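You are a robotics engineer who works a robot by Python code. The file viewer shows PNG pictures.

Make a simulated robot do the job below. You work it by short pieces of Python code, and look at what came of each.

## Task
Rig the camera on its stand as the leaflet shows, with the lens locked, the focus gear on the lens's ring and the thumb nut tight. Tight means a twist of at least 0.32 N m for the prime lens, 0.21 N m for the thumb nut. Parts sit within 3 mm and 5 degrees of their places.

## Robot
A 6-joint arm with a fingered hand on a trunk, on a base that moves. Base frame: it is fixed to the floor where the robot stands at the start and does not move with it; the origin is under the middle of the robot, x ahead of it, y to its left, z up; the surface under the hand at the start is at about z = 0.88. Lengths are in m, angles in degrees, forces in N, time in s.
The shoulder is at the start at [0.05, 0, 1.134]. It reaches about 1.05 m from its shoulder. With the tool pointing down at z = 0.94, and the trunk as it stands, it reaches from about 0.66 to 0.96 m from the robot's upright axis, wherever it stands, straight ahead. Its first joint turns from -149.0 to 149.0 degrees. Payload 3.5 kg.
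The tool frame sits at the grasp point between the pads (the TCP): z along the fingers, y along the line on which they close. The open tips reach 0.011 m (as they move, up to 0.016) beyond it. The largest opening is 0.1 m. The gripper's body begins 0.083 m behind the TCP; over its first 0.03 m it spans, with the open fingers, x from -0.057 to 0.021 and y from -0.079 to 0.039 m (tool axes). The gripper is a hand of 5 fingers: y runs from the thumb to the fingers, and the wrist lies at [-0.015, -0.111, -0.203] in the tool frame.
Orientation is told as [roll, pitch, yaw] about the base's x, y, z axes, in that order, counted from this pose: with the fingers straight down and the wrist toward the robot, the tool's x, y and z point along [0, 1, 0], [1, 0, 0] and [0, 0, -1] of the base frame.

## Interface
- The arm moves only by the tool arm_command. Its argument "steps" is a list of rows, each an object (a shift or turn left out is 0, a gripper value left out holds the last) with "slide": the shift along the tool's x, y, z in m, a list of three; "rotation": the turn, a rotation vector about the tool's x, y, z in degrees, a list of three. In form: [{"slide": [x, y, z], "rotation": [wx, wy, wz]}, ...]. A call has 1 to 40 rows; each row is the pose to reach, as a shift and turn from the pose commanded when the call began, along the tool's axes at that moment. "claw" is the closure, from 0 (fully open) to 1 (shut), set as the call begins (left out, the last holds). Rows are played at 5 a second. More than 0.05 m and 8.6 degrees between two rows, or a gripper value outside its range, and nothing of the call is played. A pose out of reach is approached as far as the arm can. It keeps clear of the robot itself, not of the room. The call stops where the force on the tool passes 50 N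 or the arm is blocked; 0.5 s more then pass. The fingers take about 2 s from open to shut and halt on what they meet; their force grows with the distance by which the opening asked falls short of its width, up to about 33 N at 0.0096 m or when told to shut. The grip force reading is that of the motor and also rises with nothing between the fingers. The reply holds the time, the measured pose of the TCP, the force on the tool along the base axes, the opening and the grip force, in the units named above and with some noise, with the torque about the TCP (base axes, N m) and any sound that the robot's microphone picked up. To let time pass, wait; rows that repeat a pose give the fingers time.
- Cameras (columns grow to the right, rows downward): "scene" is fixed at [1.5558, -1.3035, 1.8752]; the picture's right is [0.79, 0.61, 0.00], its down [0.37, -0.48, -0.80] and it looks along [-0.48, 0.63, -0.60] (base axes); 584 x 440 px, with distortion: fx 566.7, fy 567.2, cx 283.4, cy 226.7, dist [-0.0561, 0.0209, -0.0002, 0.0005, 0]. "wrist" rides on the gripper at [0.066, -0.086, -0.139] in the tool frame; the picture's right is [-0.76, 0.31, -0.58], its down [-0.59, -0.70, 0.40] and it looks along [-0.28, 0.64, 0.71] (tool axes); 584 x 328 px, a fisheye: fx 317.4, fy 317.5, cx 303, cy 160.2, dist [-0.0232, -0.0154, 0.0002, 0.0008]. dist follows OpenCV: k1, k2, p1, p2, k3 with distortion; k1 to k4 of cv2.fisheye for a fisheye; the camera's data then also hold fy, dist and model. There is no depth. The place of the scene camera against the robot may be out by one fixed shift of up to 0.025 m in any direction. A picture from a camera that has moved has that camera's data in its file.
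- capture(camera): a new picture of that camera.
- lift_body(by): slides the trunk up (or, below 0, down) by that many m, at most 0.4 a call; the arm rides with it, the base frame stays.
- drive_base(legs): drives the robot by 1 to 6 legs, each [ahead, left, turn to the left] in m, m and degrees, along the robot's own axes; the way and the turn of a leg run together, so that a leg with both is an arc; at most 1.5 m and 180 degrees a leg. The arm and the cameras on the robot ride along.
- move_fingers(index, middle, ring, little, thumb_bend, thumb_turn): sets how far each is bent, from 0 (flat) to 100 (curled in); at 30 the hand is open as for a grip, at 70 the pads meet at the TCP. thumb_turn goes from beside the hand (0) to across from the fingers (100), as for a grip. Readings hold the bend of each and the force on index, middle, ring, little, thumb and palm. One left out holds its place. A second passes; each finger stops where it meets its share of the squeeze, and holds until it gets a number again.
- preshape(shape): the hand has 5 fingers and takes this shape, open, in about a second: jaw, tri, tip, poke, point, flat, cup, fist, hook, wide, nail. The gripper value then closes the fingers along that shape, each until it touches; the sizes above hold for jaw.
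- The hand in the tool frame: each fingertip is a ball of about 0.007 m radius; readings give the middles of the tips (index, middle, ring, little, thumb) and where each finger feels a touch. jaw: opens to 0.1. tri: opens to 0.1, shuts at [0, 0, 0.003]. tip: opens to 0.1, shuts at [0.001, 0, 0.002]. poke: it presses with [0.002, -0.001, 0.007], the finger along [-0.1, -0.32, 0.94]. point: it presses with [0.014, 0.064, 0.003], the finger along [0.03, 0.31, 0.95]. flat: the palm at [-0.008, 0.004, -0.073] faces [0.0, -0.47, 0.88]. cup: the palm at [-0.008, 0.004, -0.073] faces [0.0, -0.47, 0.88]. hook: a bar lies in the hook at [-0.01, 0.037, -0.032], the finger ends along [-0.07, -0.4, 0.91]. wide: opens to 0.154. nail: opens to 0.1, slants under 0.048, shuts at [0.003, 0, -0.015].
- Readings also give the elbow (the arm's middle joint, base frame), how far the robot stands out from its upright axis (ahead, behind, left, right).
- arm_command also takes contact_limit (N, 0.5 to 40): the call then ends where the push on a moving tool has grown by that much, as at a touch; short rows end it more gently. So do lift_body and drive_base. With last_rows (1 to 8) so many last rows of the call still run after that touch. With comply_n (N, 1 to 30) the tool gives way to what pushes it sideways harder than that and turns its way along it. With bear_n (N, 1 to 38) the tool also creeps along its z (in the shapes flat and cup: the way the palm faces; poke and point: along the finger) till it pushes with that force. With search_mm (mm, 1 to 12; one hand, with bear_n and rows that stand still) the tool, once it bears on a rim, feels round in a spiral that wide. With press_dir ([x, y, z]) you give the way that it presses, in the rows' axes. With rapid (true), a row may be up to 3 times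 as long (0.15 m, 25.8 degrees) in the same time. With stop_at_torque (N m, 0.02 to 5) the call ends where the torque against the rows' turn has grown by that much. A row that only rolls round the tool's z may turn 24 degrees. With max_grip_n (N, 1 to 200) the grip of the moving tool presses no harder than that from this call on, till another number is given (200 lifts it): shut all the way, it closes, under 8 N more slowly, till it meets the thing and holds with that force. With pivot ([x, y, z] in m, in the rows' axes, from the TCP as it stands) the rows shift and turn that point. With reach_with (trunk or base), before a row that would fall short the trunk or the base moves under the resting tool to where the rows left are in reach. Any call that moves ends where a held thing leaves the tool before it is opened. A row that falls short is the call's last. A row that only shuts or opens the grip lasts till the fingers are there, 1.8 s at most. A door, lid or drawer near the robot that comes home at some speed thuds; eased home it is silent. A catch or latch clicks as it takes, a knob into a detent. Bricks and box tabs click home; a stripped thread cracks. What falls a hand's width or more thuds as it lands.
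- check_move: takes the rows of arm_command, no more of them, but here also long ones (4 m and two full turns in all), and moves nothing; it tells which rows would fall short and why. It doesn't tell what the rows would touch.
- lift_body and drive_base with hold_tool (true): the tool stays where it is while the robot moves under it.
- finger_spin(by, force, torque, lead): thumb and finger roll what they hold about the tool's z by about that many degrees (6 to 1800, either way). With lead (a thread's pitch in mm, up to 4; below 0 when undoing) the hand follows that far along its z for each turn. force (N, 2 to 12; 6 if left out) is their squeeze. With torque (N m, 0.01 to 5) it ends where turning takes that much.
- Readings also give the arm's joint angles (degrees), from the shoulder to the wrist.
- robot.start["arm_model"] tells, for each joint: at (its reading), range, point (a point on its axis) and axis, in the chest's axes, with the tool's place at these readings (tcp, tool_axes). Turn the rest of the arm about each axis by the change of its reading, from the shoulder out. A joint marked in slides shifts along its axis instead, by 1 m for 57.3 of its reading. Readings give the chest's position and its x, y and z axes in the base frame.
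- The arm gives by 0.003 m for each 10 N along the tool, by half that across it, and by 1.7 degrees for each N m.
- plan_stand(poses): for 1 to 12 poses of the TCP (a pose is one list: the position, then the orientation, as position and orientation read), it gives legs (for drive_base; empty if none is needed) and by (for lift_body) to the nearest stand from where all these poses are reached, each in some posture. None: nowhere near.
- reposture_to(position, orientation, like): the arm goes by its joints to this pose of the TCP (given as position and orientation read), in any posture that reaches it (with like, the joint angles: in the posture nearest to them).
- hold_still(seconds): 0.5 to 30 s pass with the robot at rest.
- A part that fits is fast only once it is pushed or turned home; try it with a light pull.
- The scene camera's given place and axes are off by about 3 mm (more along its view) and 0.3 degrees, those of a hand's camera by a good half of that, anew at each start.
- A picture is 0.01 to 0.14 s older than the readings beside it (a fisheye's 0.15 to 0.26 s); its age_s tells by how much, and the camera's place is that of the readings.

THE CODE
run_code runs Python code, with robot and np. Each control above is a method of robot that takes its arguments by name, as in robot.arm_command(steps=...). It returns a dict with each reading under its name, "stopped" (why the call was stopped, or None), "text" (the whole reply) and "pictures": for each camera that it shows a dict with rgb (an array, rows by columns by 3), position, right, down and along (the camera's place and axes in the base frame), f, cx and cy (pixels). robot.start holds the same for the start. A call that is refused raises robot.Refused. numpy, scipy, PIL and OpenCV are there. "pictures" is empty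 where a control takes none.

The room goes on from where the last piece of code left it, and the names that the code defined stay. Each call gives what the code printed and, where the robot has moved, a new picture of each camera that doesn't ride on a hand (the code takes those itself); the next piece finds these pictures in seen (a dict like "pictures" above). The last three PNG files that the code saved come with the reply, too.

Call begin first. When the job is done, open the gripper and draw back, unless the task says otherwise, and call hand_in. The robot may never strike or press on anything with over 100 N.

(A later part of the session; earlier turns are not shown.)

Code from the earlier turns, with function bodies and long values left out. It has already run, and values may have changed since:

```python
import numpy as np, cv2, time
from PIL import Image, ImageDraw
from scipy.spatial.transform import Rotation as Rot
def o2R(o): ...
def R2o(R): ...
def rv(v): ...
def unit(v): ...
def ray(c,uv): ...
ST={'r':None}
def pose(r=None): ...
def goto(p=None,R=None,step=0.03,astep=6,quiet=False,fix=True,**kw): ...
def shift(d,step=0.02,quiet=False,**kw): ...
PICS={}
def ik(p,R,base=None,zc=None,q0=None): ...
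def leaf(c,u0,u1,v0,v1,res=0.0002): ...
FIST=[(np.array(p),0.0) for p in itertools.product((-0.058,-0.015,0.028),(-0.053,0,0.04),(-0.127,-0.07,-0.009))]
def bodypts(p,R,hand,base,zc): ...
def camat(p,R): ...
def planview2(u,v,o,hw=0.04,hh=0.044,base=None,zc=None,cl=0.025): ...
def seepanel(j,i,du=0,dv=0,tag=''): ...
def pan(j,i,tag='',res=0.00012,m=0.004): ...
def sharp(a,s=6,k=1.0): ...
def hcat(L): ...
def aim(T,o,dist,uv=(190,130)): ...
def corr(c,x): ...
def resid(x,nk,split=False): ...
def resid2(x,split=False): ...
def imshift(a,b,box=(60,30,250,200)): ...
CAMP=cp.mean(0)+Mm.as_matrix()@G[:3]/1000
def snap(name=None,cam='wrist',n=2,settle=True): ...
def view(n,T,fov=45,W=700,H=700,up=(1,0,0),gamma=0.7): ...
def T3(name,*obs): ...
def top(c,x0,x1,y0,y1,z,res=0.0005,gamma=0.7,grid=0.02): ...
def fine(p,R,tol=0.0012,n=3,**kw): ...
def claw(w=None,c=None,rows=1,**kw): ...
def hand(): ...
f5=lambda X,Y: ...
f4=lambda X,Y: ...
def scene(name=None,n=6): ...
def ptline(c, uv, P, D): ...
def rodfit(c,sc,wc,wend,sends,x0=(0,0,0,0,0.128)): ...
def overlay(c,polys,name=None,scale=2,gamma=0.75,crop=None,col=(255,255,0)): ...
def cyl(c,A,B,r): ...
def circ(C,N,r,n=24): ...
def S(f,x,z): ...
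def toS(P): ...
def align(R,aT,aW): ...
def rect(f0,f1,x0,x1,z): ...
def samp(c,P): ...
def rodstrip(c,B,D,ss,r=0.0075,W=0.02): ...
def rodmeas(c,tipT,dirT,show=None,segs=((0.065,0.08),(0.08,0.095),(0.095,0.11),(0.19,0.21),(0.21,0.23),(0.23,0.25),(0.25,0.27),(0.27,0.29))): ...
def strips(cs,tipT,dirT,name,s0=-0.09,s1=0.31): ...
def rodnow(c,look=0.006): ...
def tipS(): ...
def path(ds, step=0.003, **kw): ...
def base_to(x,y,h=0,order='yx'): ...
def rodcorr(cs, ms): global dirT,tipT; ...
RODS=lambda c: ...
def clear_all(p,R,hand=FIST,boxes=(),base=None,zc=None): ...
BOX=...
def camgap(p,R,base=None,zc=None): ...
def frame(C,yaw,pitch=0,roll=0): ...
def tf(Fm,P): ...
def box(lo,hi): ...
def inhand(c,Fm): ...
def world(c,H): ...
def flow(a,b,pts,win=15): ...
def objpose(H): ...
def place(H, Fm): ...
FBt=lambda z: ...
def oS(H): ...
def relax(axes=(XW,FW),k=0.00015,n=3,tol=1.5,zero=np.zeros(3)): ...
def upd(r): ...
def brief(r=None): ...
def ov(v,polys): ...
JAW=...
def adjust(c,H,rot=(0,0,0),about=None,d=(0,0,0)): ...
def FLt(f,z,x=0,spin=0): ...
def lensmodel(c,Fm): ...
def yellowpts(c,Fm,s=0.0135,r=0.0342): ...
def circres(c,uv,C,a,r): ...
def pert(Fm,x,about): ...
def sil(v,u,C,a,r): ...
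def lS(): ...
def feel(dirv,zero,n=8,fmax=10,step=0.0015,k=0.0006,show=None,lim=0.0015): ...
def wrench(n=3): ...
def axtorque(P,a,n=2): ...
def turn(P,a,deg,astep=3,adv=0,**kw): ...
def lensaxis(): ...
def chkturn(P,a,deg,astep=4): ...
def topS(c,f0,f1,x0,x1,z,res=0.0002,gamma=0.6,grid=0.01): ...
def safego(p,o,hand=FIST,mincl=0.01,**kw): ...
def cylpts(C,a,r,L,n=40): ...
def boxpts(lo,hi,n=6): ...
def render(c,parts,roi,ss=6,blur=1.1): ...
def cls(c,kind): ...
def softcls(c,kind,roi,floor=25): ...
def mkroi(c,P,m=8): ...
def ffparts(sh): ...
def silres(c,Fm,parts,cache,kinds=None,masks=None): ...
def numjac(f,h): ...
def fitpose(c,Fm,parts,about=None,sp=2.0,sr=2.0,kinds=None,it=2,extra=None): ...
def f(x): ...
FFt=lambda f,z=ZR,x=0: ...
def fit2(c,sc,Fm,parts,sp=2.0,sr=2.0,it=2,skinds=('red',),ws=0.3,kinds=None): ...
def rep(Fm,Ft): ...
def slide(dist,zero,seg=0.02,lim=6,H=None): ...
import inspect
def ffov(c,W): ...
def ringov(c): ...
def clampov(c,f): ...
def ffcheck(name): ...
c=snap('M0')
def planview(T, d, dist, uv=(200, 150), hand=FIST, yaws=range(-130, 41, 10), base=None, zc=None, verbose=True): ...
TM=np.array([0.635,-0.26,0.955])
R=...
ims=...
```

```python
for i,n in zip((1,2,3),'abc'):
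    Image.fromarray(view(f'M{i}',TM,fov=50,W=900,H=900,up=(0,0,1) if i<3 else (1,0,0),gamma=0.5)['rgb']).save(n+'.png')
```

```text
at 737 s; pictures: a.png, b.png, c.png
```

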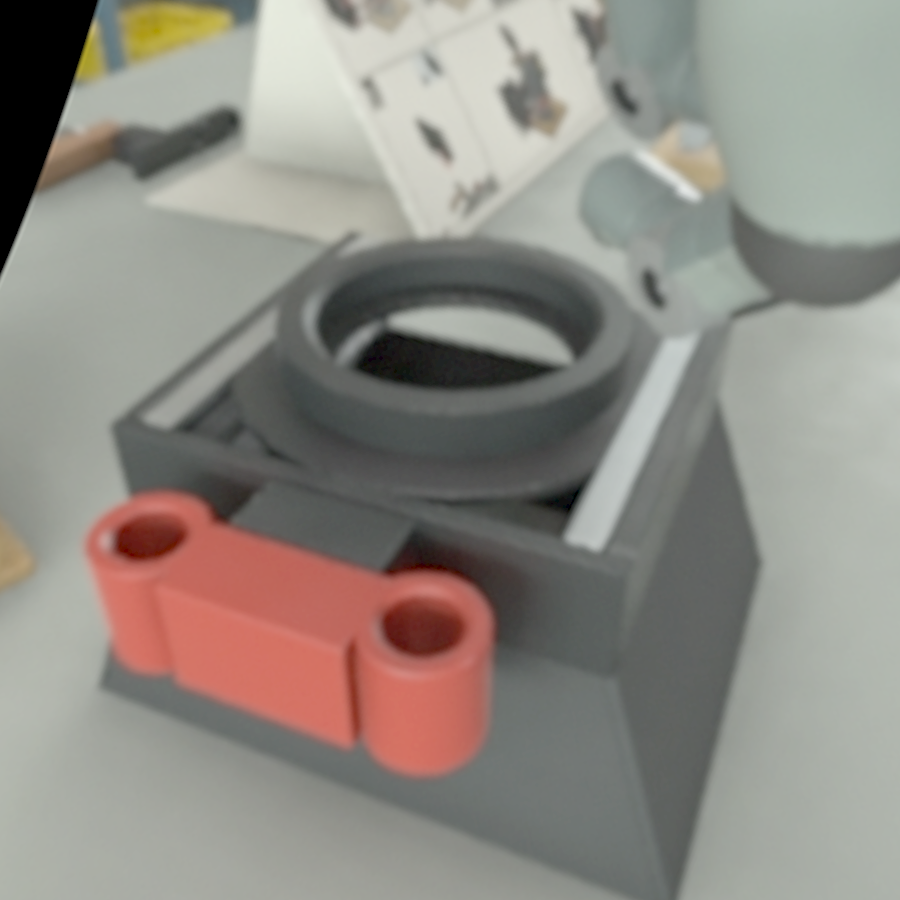

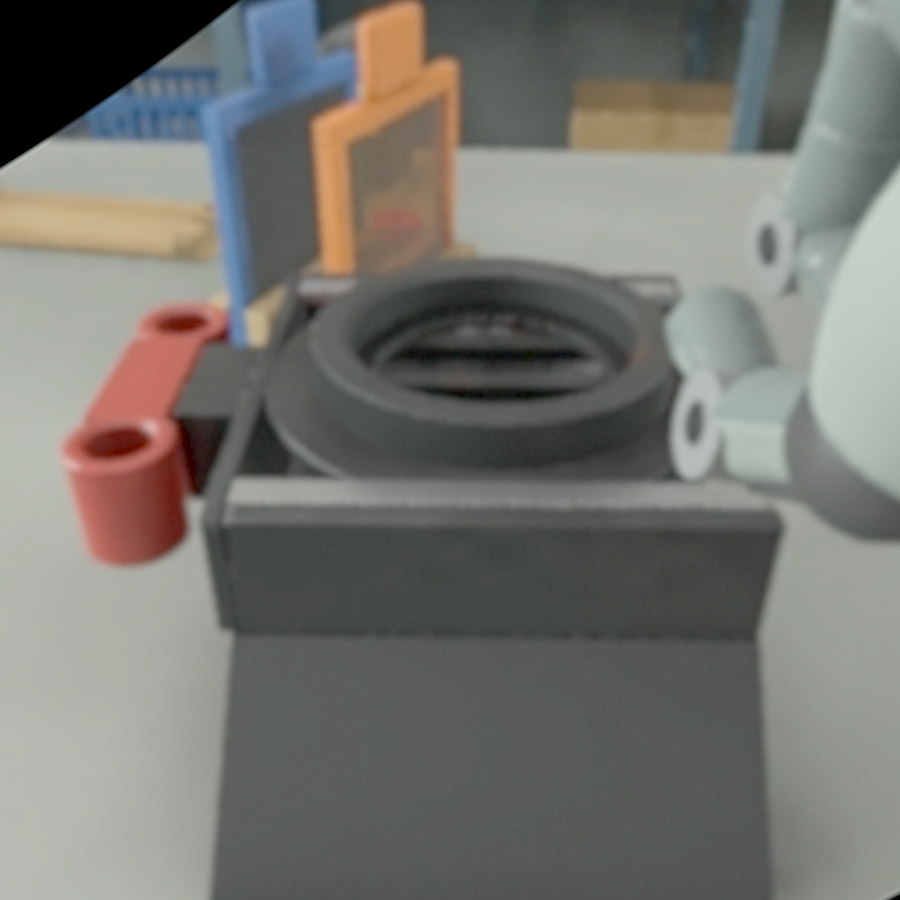

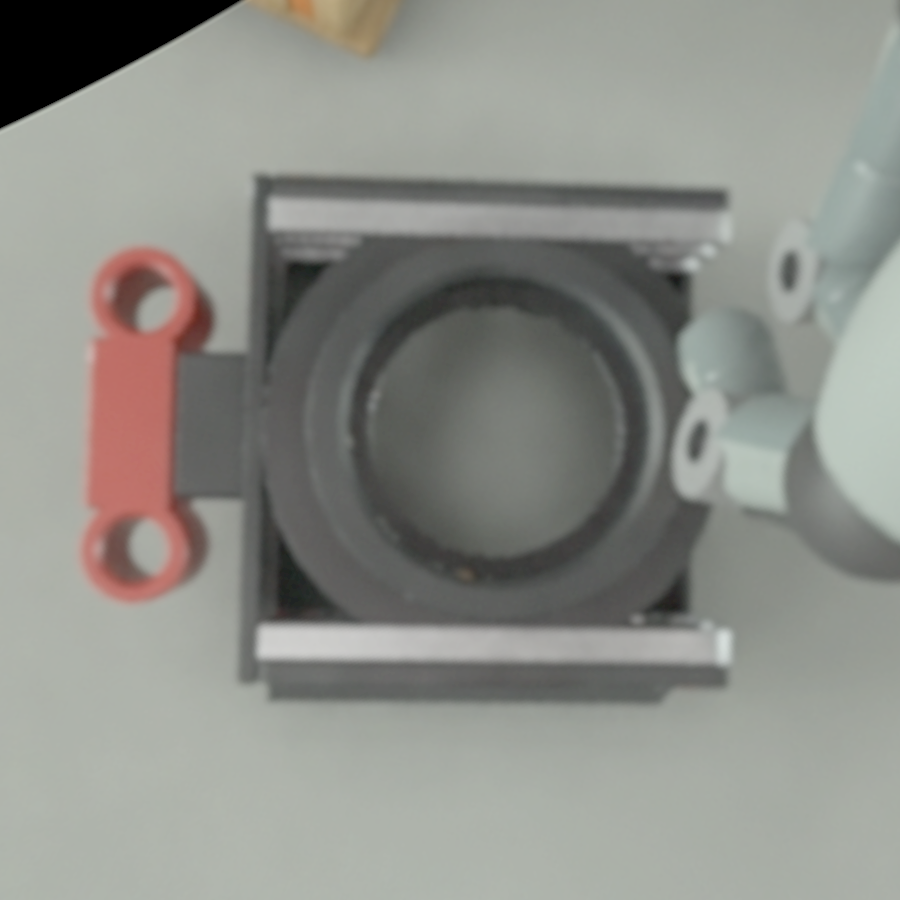

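```python
v1,v2,v3=[view(f'M{i}',TM,fov=50,W=900,H=900,up=(0,0,1) if i<3 else (1,0,0),gamma=0.5) for i in (1,2,3)]
A=T3('A',(v1,(630,562)),(v2,(207,512)),(v3,(240,682)))
B=T3('B',(v1,(113,428)),(v2,(295,275)),(v3,(257,175)))
C=T3('C',(v2,(782,515)),(v3,(727,686)))
D=T3('D',(v1,(357,235)),(v2,(675,277)),(v3,(727,190)))
E=T3('E',(v1,(425,622)),(v2,(122,441)),(v3,(136,550)))
F_=T3('F',(v1,(150,533)),(v2,(185,321)),(v3,(144,298)))
G_=T3('G',(v1,(617,680)),(v2,(220,628)))
RC=T3('ring',(v1,(460,322)),(v2,(495,338)),(v3,(497,432)))
def onz(c,uv,z): d=ray(c,uv); return c['position']+d*(z-c['position'][2])/d[2]
for n,c,uv in [('I',v1,(98,685)),('J',v1,(762,563)),('H',v1,(678,900))]: print(n,onz(c,uv,0.882))
print(np.linalg.norm(A-B),np.linalg.norm(C-D),np.linalg.norm(E-F_),np.degrees(np.arctan2(*(B-A)[[1,0]])),np.degrees(np.arctan2(*(F_-E)[[1,0]])),np.degrees(np.arctan2(*(A-C)[[1,0]])))
Image.fromarray(top(PICS['M3'],0.55,0.72,-0.35,-0.16,A[2],res=0.0002,gamma=0.5,grid=0.01)).save('a.png')
Image.fromarray(pan(0,1)).save('b.png') if False else None
```

```text
A [ 0.5792 -0.2115  0.9779] [[-5.0, 0.5], [-3.3, -0.6], [3.9, 3.5]]
B [ 0.6996 -0.2133  0.9751] [[-1.3, -0.4], [-1.0, 0.1], [1.8, 0.9]]
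C [ 0.578  -0.3248  0.9776] [[-1.2, 0.2], [1.0, 0.2]]
D [ 0.6962 -0.3275  0.9758] [[-4.9, -0.9], [-0.1, 0.3], [2.2, 5.9]]
E [ 0.6098 -0.186   0.9744] [[-2.9, -0.0], [-1.3, -0.3], [2.1, 1.8]]
F [ 0.6697 -0.1868  0.9747] [[-0.7, 0.3], [-0.8, -0.4], [1.5, 0.5]]
G [ 0.5776 -0.2105  0.9471] [[-1.7, -3.3], [-2.0, 3.0]]
ring [ 0.6369 -0.2703  0.9863] [[-1.7, 0.8], [-2.8, -0.6], [4.0, 2.0]]
I [ 0.7228 -0.2062  0.882 ]
J [ 0.5525 -0.3317  0.882 ]
H [ 0.5545 -0.2066  0.882 ]
0.12045379928699307 0.11823102318379058 0.05997129458949462 -0.8293744516581328 -0.7605872245700296 89.40316640402489
at 737 s; pictures: a.png
```

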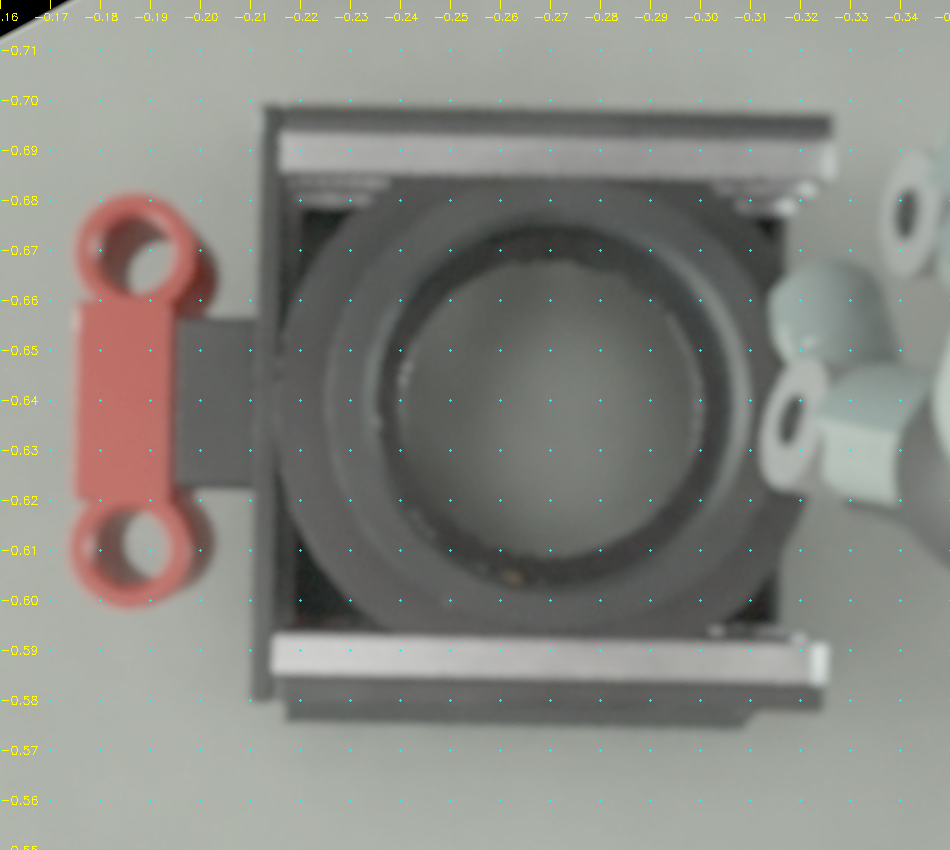

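```python
am=robot.start['arm_model']
try:
    for j in am['joints']: print(j['range'])
except Exception as e: print(am)
for base in [(-0.2,-0.22,0),(-0.15,0.0,0),(-0.1,0.1,0)]:
    print(base)
    for yaw in [45,20,0,-90,-120,-140,-160,-180]:
        p=[0.638,-0.27,0.975]; R=o2R([0,0,yaw])
        print('  ',yaw,ik(p,R,base=base),camgap(p,R,base))
```

```text
{'at': [-25.56, 108.03, 0.0, 9.52, -15.62, -74.38, 25.21], 'range': [[-147.0, 147.0], [38.0, 138.0], [0.0, 0.0], [0.0, 19.0], [-164.0, 164.0], [-115.0, 115.0], [-172.0, 172.0]], 'point': [[0.0492, -0.0013, -0.1296], [0.0491, -0.0015, 0.0004], [0.3579, 0.1461, 0.1122], [0.5175, 0.2224, 0.17], [0.5175, 0.2224, 0.17], [0.6033, 0.2633, 0.2011], [0.6424, 0.2634, 0.1492]], 'axis': [[0.0008, 0.0013, -1.0], [0.4314, -0.9022, -0.0008], [0.0, 0.0, 0.0], [0.8576, 0.4098, 0.3107], [0.8576, 0.4098, 0.3107], [0.3401, -0.9051, 0.2552], [0.6024, 0.0014, -0.7982]], 'slides': [False, False, False, True, False, False, False], 'tcp': [0.7146, 0.2787, -0.0017], 'tool_axes': [[-0.0001, 1.0, 0.0016], [1.0, 0.0001, 0.0008], [0.0008, 0.0016, -1.0]]}
(-0.2, -0.22, 0)
   45 (array([ 10.8,  87.8,   0. ,  14.6,  32.3, -68.4, -62.7]), True) 61.0
   20 (array([  8.3,  87.7,   0. ,  12.5,  20.1, -55.9, -34.9]), True) 81.7
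   0 (array([  5.4,  87.7,   0. ,  11.5,   4.1, -50.9,  -6.9]), True) 99.9
   -90 (array([ -4.6,  87.9,   0. ,  17. , -36.9, -91.2,  94.9]), True) 139.8
   -120 (array([  -3.8,   88.1,    0. ,   20.3,  -31.8, -108. ,  119.2]), False) 122.1
   -140 (array([  -2.3,   88.1,    0. ,   22.1,  -24.4, -116.8,  136.8]), False) 108.2
   -160 (array([  -0.2,   88.2,    0. ,   23.4,  -14.1, -122.8,  156.3]), False) 94.0
   -180 (array([   2.1,   88.2,    0. ,   24.1,   -1.6, -125.2,  177.4]), False) 80.0
(-0.15, 0.0, 0)
   45 (array([ 28.1,  87.9,   0. ,  16.1,  35.9, -78.2, -77.6]), True) 49.9
   20 (array([ 26.6,  87.8,   0. ,  13.5,  29.1, -63.7, -54.1]), True) 67.6
   0 (array([ 24.3,  87.7,   0. ,  12. ,  17.6, -54.6, -30.3]), True) 84.8
   -90 (array([ 12.3,  87.9,   0. ,  15. , -36.6, -80.9,  81.4]), True) 144.5
   -120 (array([ 11.9,  88. ,   0. ,  18.3, -35.5, -99.2, 105.8]), True) 132.7
   -140 (array([  12.8,   88.1,    0. ,   20.4,  -30.7, -109.7,  122.2]), False) 119.7
   -160 (array([  14.5,   88.2,    0. ,   22.1,  -22.8, -118.1,  140.1]), False) 105.6
   -180 (array([  16.6,   88.2,    0. ,   23.4,  -12. , -123.5,  160. ]), False) 91.5
(-0.1, 0.1, 0)
   45 (array([ 36.4,  88. ,   0. ,  16.7,  36.7, -83.2, -84.3]), True) 45.5
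   20 (array([ 35.5,  87.8,   0. ,  14. ,  32.2, -68.2, -62.5]), True) 61.2
   0 (array([ 33.6,  87.7,   0. ,  12.3,  23.1, -57.8, -40.8]), True) 77.6
   -90 (array([ 20.9,  87.8,   0. ,  13.9, -35.5, -75.8,  74.3]), True) 144.5
   -120 (array([ 19.9,  88. ,   0. ,  17.1, -36.5, -94.4,  99.3]), True) 137.2
   -140 (array([  20.5,   88.1,    0. ,   19.3,  -33. , -105.6,  115.4]), False) 125.2
   -160 (array([  21.9,   88.1,    0. ,   21.2,  -26.4, -115. ,  132.6]), False) 111.4
   -180 (array([  23.8,   88.2,    0. ,   22.6,  -16.7, -121.7,  151.7]), False) 97.2
at 737 s; pictures: none, as the robot has not moved
```

```python
def Rgr(psi,a): # box yawed by psi from now; hand comes from the slot side, a deg above the horizontal
    return rv([0,0,psi+180])@rv([-(90-a),0,0])@o2R([0,0,0])
print(Rgr(-180,45).round(2))
for base in [(-0.2,-0.22,0),(-0.2,-0.45,0),(-0.1,-0.45,0)]:
  for zc in [1.2,1.1]:
    print(base,zc)
    for psi in [-120,-135,-150,-180]:
        p=[0.638,-0.27,0.96]; R=Rgr(psi,45)
        print('  ',psi,R2o(R).round(0),ik(p,R,base=base,zc=zc),camgap(p,R,base,zc))
Rf=rv([0,0,-4.1])@rv([45,0,0])@o2R([0,0,0])
for base in [(-0.2,-0.22,0),(-0.2,-0.45,0),(-0.22,-0.55,0)]:
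    print(base,ik(S(0.30,0,1.085),Rf,base=base),camgap(S(0.30,0,1.085),Rf,base),ik(S(0.19,0,1.085),Rf,base=base))
print(np.shape(JAW),np.shape(FIST)); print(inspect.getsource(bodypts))
```

```text
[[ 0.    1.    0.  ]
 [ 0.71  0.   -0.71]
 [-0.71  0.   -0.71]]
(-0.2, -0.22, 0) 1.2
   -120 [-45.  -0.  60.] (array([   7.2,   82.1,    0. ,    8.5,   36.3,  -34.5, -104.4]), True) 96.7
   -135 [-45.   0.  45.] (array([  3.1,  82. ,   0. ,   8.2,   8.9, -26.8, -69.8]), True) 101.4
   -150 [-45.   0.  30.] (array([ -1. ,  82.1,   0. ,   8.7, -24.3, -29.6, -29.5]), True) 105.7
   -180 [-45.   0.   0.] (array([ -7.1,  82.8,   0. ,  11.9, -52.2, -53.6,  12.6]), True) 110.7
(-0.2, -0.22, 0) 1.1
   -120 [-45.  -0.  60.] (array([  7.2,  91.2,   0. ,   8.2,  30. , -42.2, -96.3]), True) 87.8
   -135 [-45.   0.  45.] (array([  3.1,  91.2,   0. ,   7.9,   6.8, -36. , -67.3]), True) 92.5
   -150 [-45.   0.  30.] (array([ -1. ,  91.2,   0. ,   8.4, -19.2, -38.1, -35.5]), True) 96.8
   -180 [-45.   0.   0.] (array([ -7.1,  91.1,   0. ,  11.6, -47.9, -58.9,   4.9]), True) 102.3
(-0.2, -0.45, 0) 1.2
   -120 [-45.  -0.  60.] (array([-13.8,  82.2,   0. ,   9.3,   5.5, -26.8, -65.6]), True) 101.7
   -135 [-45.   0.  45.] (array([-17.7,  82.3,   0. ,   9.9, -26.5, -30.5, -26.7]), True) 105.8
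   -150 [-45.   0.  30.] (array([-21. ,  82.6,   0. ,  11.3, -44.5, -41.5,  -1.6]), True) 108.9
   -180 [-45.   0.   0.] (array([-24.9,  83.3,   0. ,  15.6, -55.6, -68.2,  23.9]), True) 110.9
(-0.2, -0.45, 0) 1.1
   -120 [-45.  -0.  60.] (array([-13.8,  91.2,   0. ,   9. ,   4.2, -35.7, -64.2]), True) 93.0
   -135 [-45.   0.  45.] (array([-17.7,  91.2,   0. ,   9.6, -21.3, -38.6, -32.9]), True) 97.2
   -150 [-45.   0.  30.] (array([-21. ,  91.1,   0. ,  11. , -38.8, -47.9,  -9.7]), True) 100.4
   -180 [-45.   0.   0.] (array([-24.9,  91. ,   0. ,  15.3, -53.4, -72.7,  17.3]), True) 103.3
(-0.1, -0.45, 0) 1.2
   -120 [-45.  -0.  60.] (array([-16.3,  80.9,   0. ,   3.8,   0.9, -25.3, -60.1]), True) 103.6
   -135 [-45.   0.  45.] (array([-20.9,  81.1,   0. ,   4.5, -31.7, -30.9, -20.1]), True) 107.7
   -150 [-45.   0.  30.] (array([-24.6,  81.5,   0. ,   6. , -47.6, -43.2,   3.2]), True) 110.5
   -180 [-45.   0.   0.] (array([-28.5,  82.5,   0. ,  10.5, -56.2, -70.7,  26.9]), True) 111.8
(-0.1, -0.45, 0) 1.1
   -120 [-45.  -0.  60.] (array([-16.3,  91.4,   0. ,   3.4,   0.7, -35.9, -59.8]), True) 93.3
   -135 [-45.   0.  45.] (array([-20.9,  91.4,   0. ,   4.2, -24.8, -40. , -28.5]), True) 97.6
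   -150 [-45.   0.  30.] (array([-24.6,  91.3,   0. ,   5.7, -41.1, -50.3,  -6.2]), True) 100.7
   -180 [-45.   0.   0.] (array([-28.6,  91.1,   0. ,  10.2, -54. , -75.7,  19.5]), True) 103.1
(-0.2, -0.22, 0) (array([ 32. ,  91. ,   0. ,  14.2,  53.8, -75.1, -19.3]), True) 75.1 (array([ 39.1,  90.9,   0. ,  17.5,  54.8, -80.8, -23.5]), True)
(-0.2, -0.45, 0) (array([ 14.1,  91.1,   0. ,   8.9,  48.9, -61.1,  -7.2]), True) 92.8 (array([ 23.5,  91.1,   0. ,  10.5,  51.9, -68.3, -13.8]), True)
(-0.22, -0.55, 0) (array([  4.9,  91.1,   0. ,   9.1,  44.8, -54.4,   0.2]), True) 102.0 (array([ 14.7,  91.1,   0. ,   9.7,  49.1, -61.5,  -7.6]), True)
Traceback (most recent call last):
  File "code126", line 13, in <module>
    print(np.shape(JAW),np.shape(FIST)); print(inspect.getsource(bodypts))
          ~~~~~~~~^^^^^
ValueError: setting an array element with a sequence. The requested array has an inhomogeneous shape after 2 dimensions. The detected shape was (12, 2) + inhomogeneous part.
at 737 s; pictures: none, as the robot has not moved
```

```python
q,Q=pose(); goto(q+[0,0,0.04],Q,quiet=True)
MC=np.array([0.6385,-0.2705]); 
safego([0.6385,-0.26,1.08],[0,0,-0.8])
upd(robot.preshape(shape='wide')); hand(); print(ST['r']['opening'] if 'opening' in ST['r'] else ST['r'].keys())
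for c_ in (0.1,0.22):
    claw(c=c_,rows=4); hand()
s=scene('sM4'); c=snap('M4')
p,R=pose()
Image.fromarray(view(s,p+[0,0,-0.02],fov=12,W=800,H=800,up=(0,0,1))['rgb']).save('a.png')
Image.fromarray(overlay(c,[],scale=2)).save('b.png')
```

```text
t 739.8 p [0.6402, -0.2588, 1.0799] o [-0.4, 0.0, -0.9] F [-0.1, 0.2, -0.7] T [0.0, 0.03, -0.02] w 0.0001 ff 0.1 
bend [12.0, 18.0, 18.0, 8.0, 1.0, 83.0] ff [0.1, 0.0, 0.0, 0.0, 0.0, 0.0] tips [[0.0059, 0.0815, -0.0187], [-0.0112, 0.0769, -0.0128], [-0.0268, 0.0751, -0.0125], [-0.0466, 0.069, -0.0341], [0.0003, -0.0826, -0.0107]] {}
dict_keys(['stopped', 'text', 't', 'position', 'orientation', 'contact_force', 'torque', 'gripper_width', 'finger_force', 'shape', 'bend', 'finger forces', 'fingertips', 'joint angles', 'elbow', 'trunk travel left (down, up)', 'robot x, y, heading', 'stands out', 'chest position', 'chest axes', 'pictures'])
t 742.2 p [0.6402, -0.2588, 1.0799] o [-0.4, 0.0, -1.1] F [-0.24, -0.17, 0.3] T [0.02, -0.01, 0.03] w 0.1387 ff 0.1 
bend [17.0, 19.0, 17.0, 5.0, 0.0, 100.0] ff [0.0, 0.1, 0.0, 0.1, 0.0, 0.0] tips [[0.0063, 0.0752, -0.0134], [-0.0109, 0.0756, -0.0102], [-0.0268, 0.0757, -0.0134], [-0.0458, 0.071, -0.0356], [0.0, -0.0774, -0.0092]] {}
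t 743.8 p [0.6402, -0.2588, 1.0799] o [-0.4, 0.0, -1.1] F [0.15, -0.06, 0.06] T [0.0, 0.0, -0.02] w 0.1189 ff 0.1 
bend [24.0, 25.0, 23.0, 17.0, 0.0, 100.0] ff [0.0, 0.1, 0.0, 0.0, 0.1, 0.0] tips [[0.0063, 0.0658, -0.0055], [-0.0109, 0.0665, -0.0019], [-0.0269, 0.0684, -0.0043], [-0.043, 0.0631, -0.0278], [0.0003, -0.0678, -0.0013]] {}
at 744 s; pictures: scene, a.png, b.png
```

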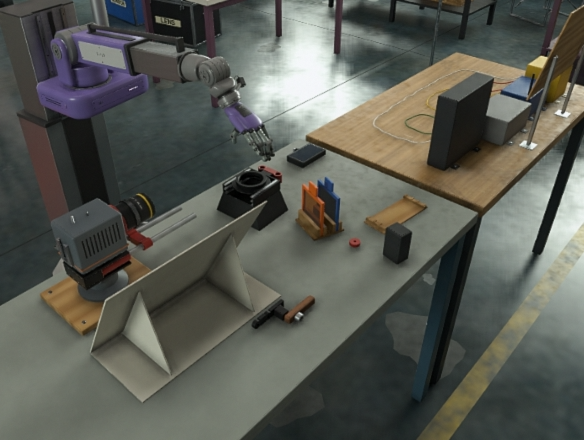

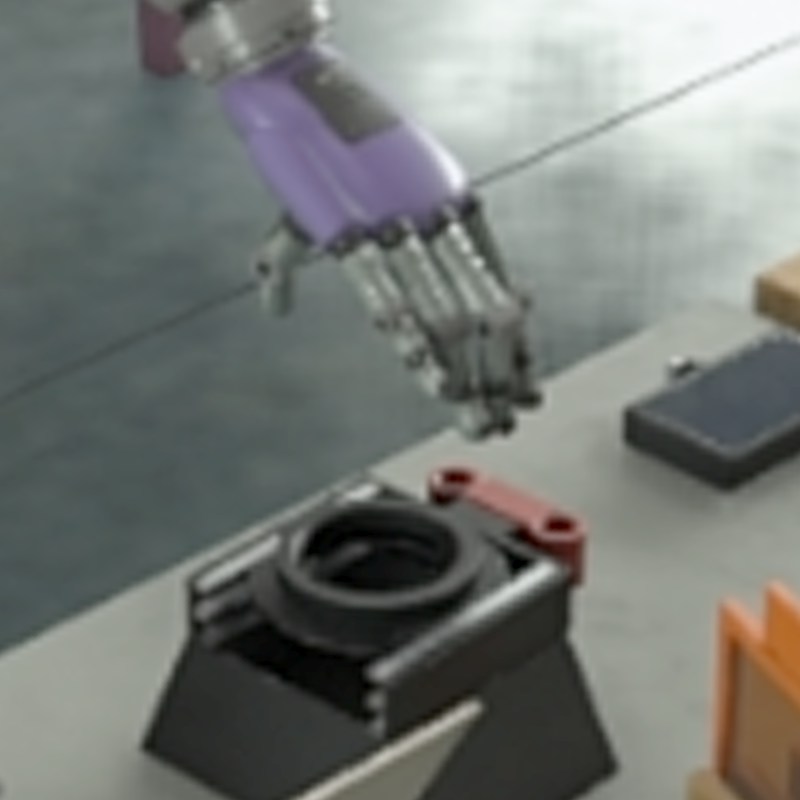

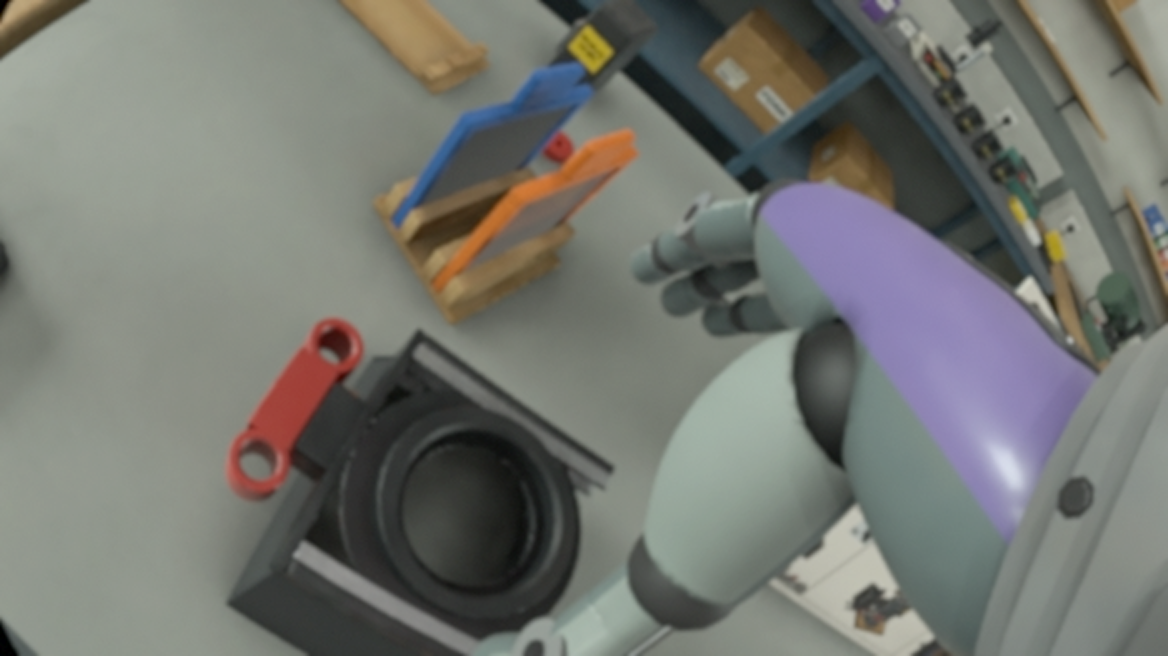

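```python
claw(c=0.07,rows=3)
R1=o2R([0,0,-0.8])
fine([0.6385,-0.257,1.02],R1)
r=goto([0.6385,-0.257,0.958],R1,step=0.01,contact_limit=3); hand()
s=scene('sM5'); c=snap('M5')
p,R=pose()
Image.fromarray(view(s,p+[0,0,0.02],fov=12,W=800,H=800,up=(0,0,1))['rgb']).save('a.png')
Image.fromarray(overlay(c,[],scale=2)).save('b.png')
```

```text
t 745.9 p [0.6402, -0.2588, 1.0799] o [-0.4, 0.0, -1.1] F [-0.2, 0.08, -0.02] T [0.04, -0.01, -0.02] w 0.1422 ff 0.0 
t 748.1 p [0.6375, -0.2572, 1.0201] o [0.0, 0.1, -0.7] F [0.1, -0.8, 0.1] T [-0.01, -0.04, 0.01] w 0.1423 ff 0.1 
t 751.4 p [0.637, -0.2567, 0.9624] o [0.0, 0.2, -0.7] F [1.0, 0.4, 2.4] T [0.01, 0.08, 0.05] w 0.1428 ff 0.1 STOP:stopped in row 7: the force on the tool changed by as much as was asked; the commanded pose now lies
bend [15.0, 17.0, 15.0, 2.0, 0.0, 100.0] ff [0.0, 0.1, 0.0, 0.1, 1.2, 0.0] tips [[0.0054, 0.0768, -0.0143], [-0.0115, 0.0796, -0.0106], [-0.0268, 0.079, -0.0146], [-0.0461, 0.0715, -0.037], [-0.0006, -0.0811, -0.0116]] {'touch': [None, None, None, None, [0.0005, -0.0594, -0.0152]]}
at 752 s; pictures: scene, a.png, b.png
```

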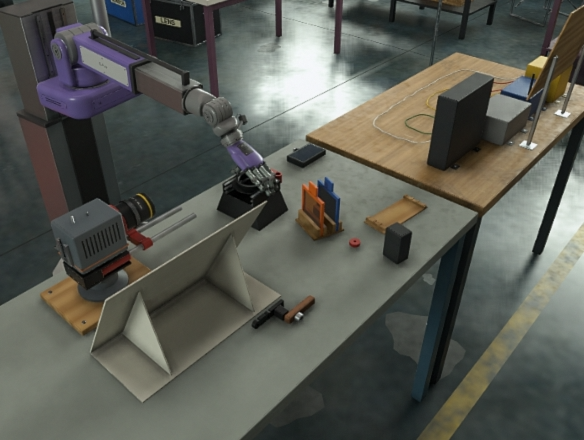

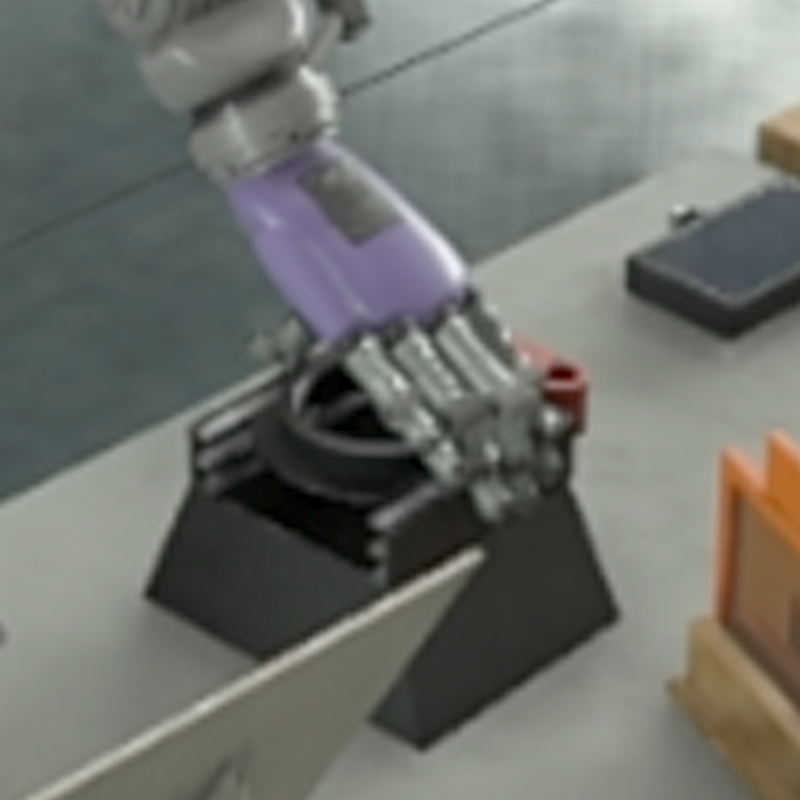

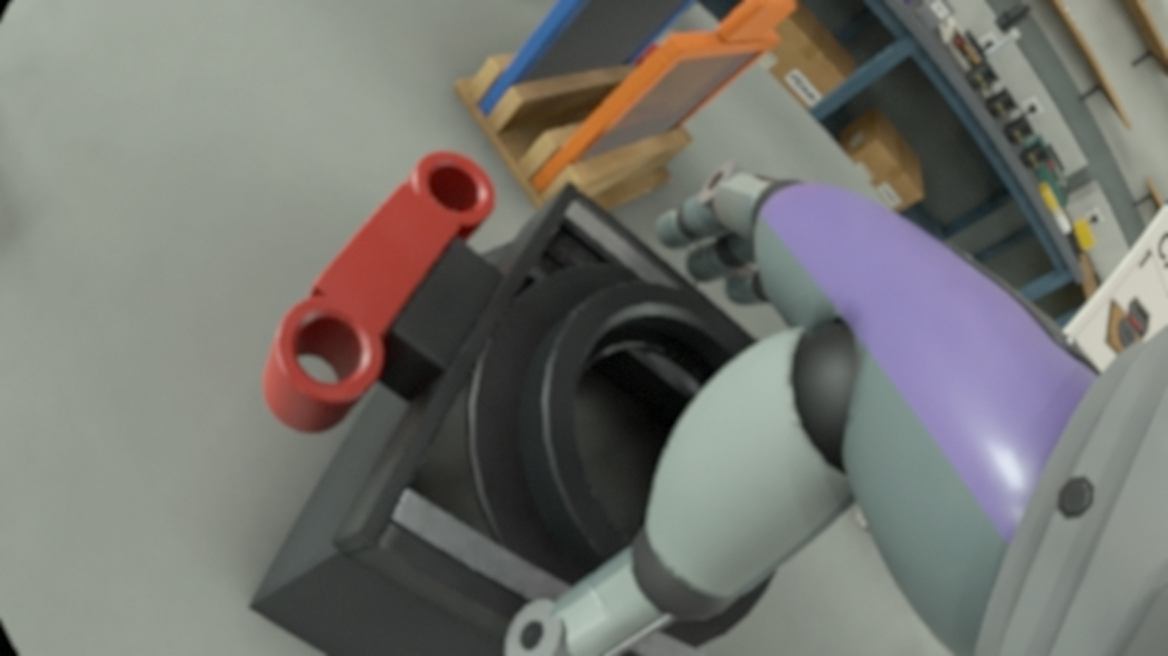

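```python
goto([0.6375,-0.257,0.972],R1)
claw(c=0.17,rows=3); hand()
r=goto([0.6375,-0.257,0.958],R1,step=0.005,contact_limit=3); hand()
s=scene('sM5'); c=snap('M5')
p,R=pose()
Image.fromarray(view(s,p+[0,0,0.02],fov=12,W=800,H=800,up=(0,0,1))['rgb']).save('a.png')
Image.fromarray(overlay(c,[],scale=2)).save('b.png')
```

```text
t 752.5 p [0.6377, -0.2568, 0.9707] o [-0.1, -0.4, -0.7] F [-0.3, 0.4, 0.3] T [0.01, -0.02, 0.01] w 0.1421 ff 0.1 
t 753.9 p [0.6378, -0.2568, 0.9708] o [-0.1, -0.4, -0.7] F [0.14, 0.01, 0.16] T [0.0, 0.03, 0.01] w 0.1272 ff 0.0 
bend [22.0, 22.0, 21.0, 13.0, 0.0, 100.0] ff [0.1, 0.0, 0.1, 0.0, 0.1, 0.0] tips [[0.0061, 0.0693, -0.0095], [-0.0115, 0.0704, -0.0051], [-0.0276, 0.0709, -0.008], [-0.0441, 0.0669, -0.0311], [-0.0003, -0.072, -0.0038]] {}
t 755.5 p [0.6375, -0.2572, 0.9614] o [0.3, -0.3, -0.6] F [0.8, -0.8, 1.3] T [-0.02, -0.08, -0.06] w 0.1278 ff 0.1 STOP:stopped in row 3: the force on the tool changed by as much as was asked; the commanded pose now lies
bend [21.0, 22.0, 21.0, 13.0, 0.0, 100.0] ff [2.1, 0.0, 0.2, 0.0, 0.9, 0.1] tips [[0.0058, 0.0699, -0.0088], [-0.0115, 0.0704, -0.0051], [-0.0274, 0.0722, -0.009], [-0.0441, 0.0669, -0.0311], [-0.0006, -0.0714, -0.0036]] {'touch': [[0.0074, 0.0615, -0.0169], None, None, None, [-0.0025, -0.0612, -0.0183]]}
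at 756 s; pictures: scene, a.png, b.png
```

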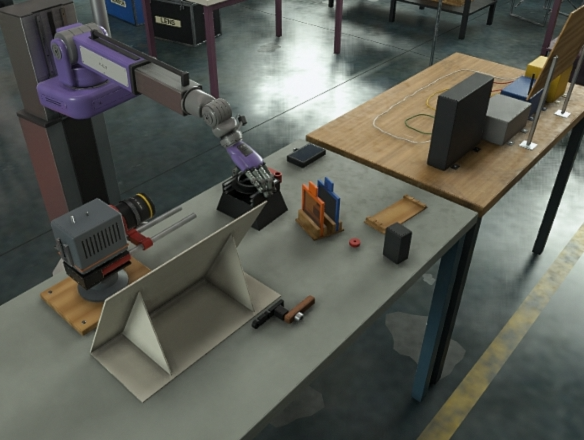

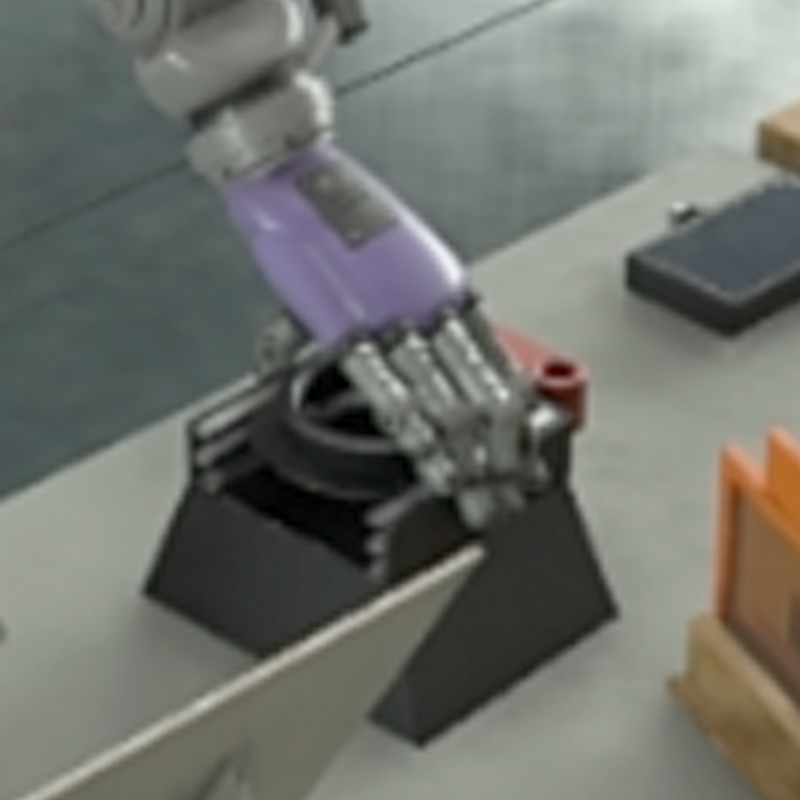

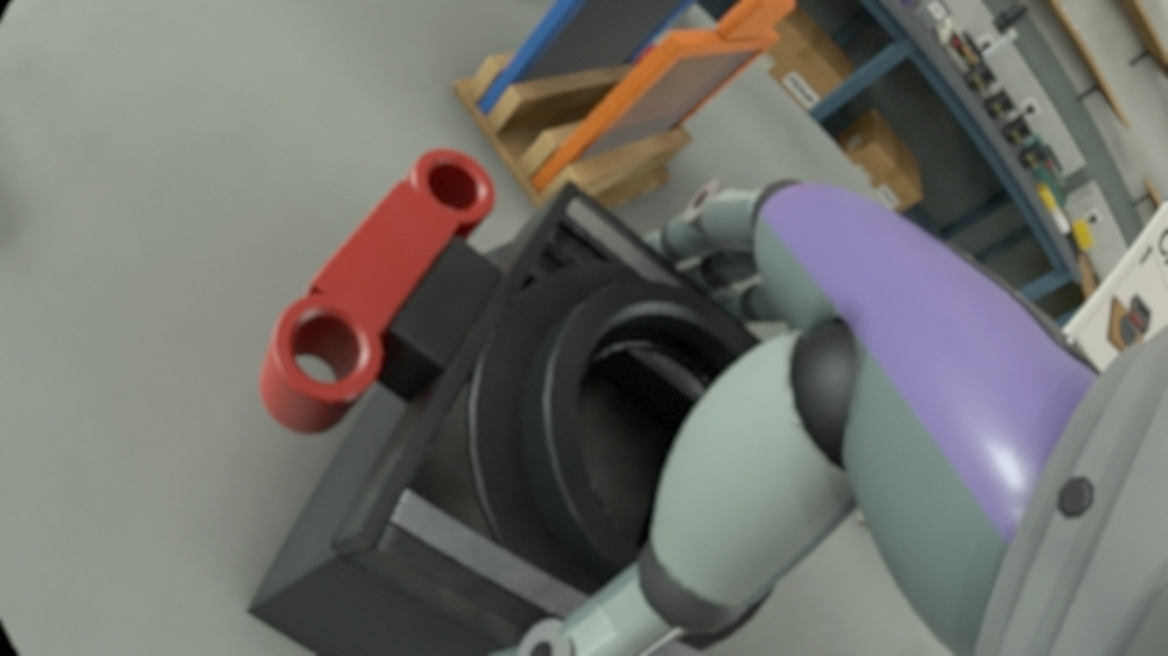

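```python
goto([0.6375,-0.257,0.963],R1)
claw(c=1,rows=5,max_grip_n=15); hand()
claw(c=1,rows=5,max_grip_n=200); hand()
upd(robot.hold_still(seconds=0.5)); brief()
s=scene('sM5'); c=snap('M6')
p,R=pose()
Image.fromarray(view(s,p+[0,0,0.02],fov=12,W=800,H=800,up=(0,0,1))['rgb']).save('a.png')
Image.fromarray(overlay(c,[],scale=2)).save('b.png')
```

```text
t 756.7 p [0.6373, -0.2571, 0.9617] o [0.0, 0.0, -1.2] F [-1.3, 0.0, -0.5] T [-0.03, -0.06, -0.05] w 0.128 ff 0.0 
t 758.9 p [0.6372, -0.2568, 0.9622] o [0.0, -0.2, -1.2] F [-0.42, 0.15, 0.87] T [0.01, -0.09, 0.0] w 0.1236 ff 15.2 
bend [23.0, 24.0, 22.0, 22.0, 0.0, 100.0] ff [5.6, 4.4, 4.1, 0.1, 13.3, 0.0] tips [[0.0063, 0.068, -0.009], [-0.0109, 0.0671, -0.0031], [-0.0275, 0.0705, -0.0068], [-0.0442, 0.0605, -0.026], [0.0003, -0.0661, -0.002]] {'touch': [[0.0065, 0.0605, -0.0152], [-0.0108, 0.0606, -0.0149], [-0.0292, 0.061, -0.0145], None, [-0.0016, -0.0608, -0.0159]]}
t 760.4 p [0.6352, -0.2569, 0.9626] o [0.1, -0.3, -1.1] F [0.12, -0.99, 3.03] T [0.0, -0.2, 0.0] w 0.1237 ff 27.5 
bend [23.0, 24.0, 23.0, 22.0, 0.0, 100.0] ff [12.3, 9.1, 5.9, 0.0, 27.9, 0.1] tips [[0.0063, 0.068, -0.009], [-0.0109, 0.0671, -0.0031], [-0.0281, 0.0684, -0.0071], [-0.0442, 0.0605, -0.026], [0.0008, -0.0652, -0.0018]] {'touch': [[0.0062, 0.0622, -0.016], [-0.0112, 0.0624, -0.0159], [-0.0275, 0.0612, -0.0151], None, [-0.0006, -0.0604, -0.0158]]}
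t 760.9 p [0.635, -0.2567, 0.9627] o [0.1, -0.3, -1.2] F [-0.71, -0.55, 3.04] T [-0.02, -0.22, 0.03] w 0.124 ff 32.2
at 761 s; pictures: scene, a.png, b.png
```

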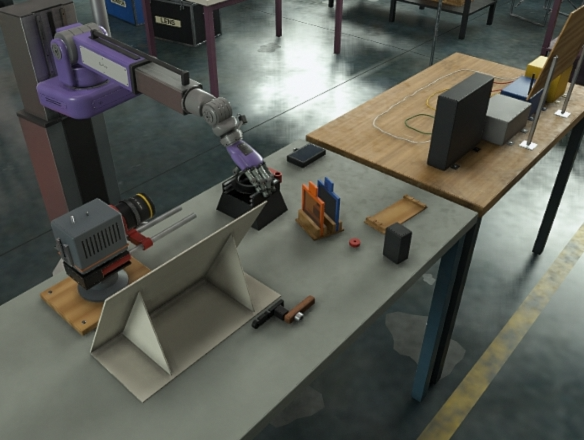

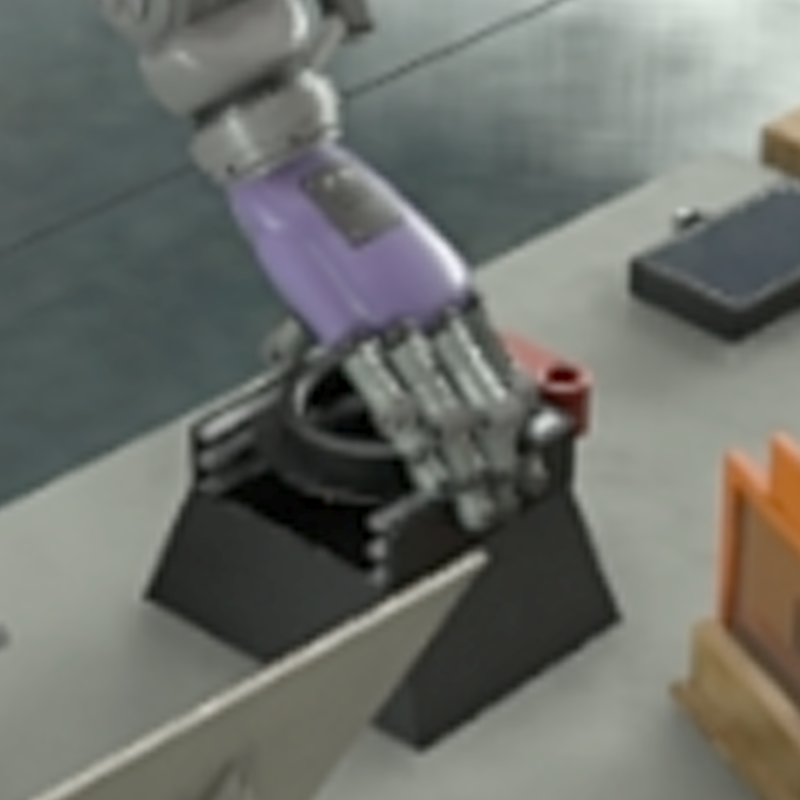

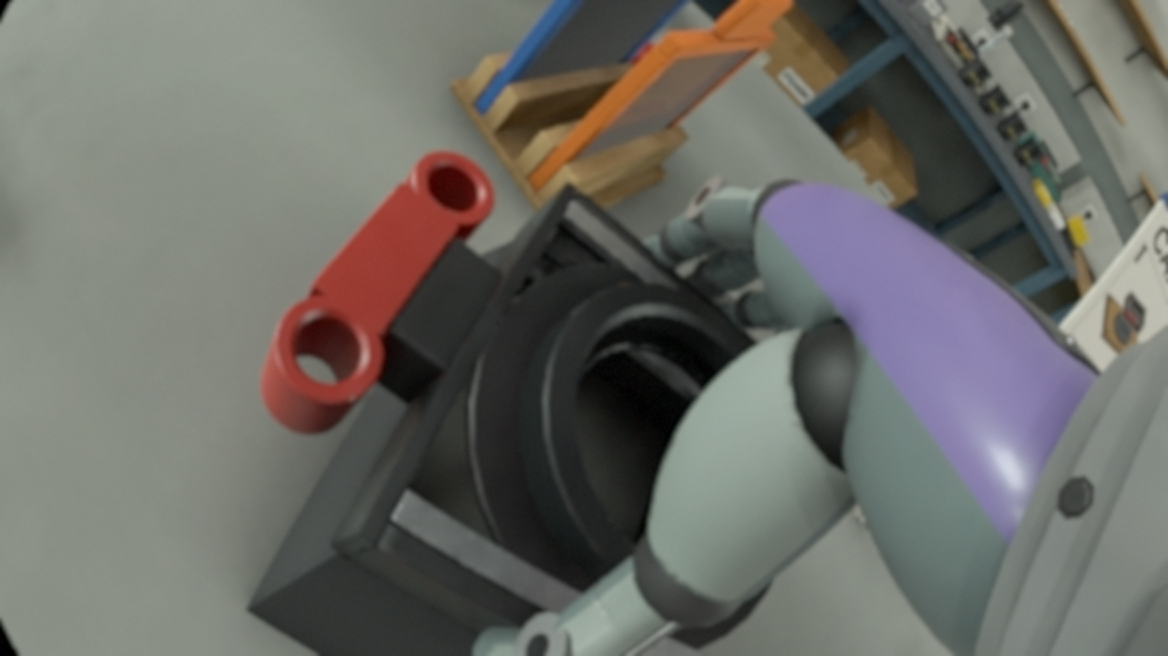

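```python
shift([0,0,0.012],step=0.004); Fm,Tm=wrench(3); print(Fm,Tm); hand()
upd(robot.hold_still(seconds=2)); hand(); brief()
s=scene('sM7'); c=snap('M7')
p,R=pose()
Image.fromarray(view(s,p+[0,0,0.0],fov=12,W=800,H=800,up=(0,0,1))['rgb']).save('a.png')
Image.fromarray(overlay(c,[],scale=2)).save('b.png')
```

```text
t 762.6 p [0.6369, -0.2574, 0.9722] o [-0.1, 0.3, -1.2] F [-0.7, 0.5, -4.1] T [-0.02, -0.01, 0.01] w 0.1235 ff 33.5 
[ 0.02   -0.0833 -3.4633] [-0.0067  0.     -0.0033]
bend [23.0, 25.0, 23.0, 22.0, 0.0, 100.0] ff [15.1, 12.0, 9.3, 0.1, 38.0, 0.0] tips [[0.0063, 0.0687, -0.0081], [-0.0113, 0.0673, -0.0019], [-0.0267, 0.0696, -0.0068], [-0.0442, 0.0605, -0.026], [-0.0002, -0.0648, -0.0019]] {'touch': [[0.0069, 0.0615, -0.0142], [-0.0103, 0.0624, -0.0095], [-0.0269, 0.0622, -0.0151], None, [-0.0018, -0.0596, -0.0152]]}
bend [24.0, 25.0, 23.0, 22.0, 0.0, 100.0] ff [14.2, 12.0, 10.8, 0.0, 38.5, 0.1] tips [[0.006, 0.0675, -0.0082], [-0.0117, 0.0653, -0.0017], [-0.028, 0.0682, -0.0057], [-0.0442, 0.0605, -0.026], [-0.0002, -0.0648, -0.0019]] {'touch': [[0.0068, 0.0616, -0.0145], [-0.0108, 0.061, -0.0092], [-0.0281, 0.0613, -0.0139], None, [-0.0009, -0.0599, -0.0143]]}
t 766.1 p [0.6372, -0.2575, 0.9717] o [-0.1, 0.2, -1.2] F [0.23, 0.08, -3.53] T [-0.02, 0.0, 0.02] w 0.1223 ff 32.8
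at 767 s; pictures: scene, a.png, b.png
```

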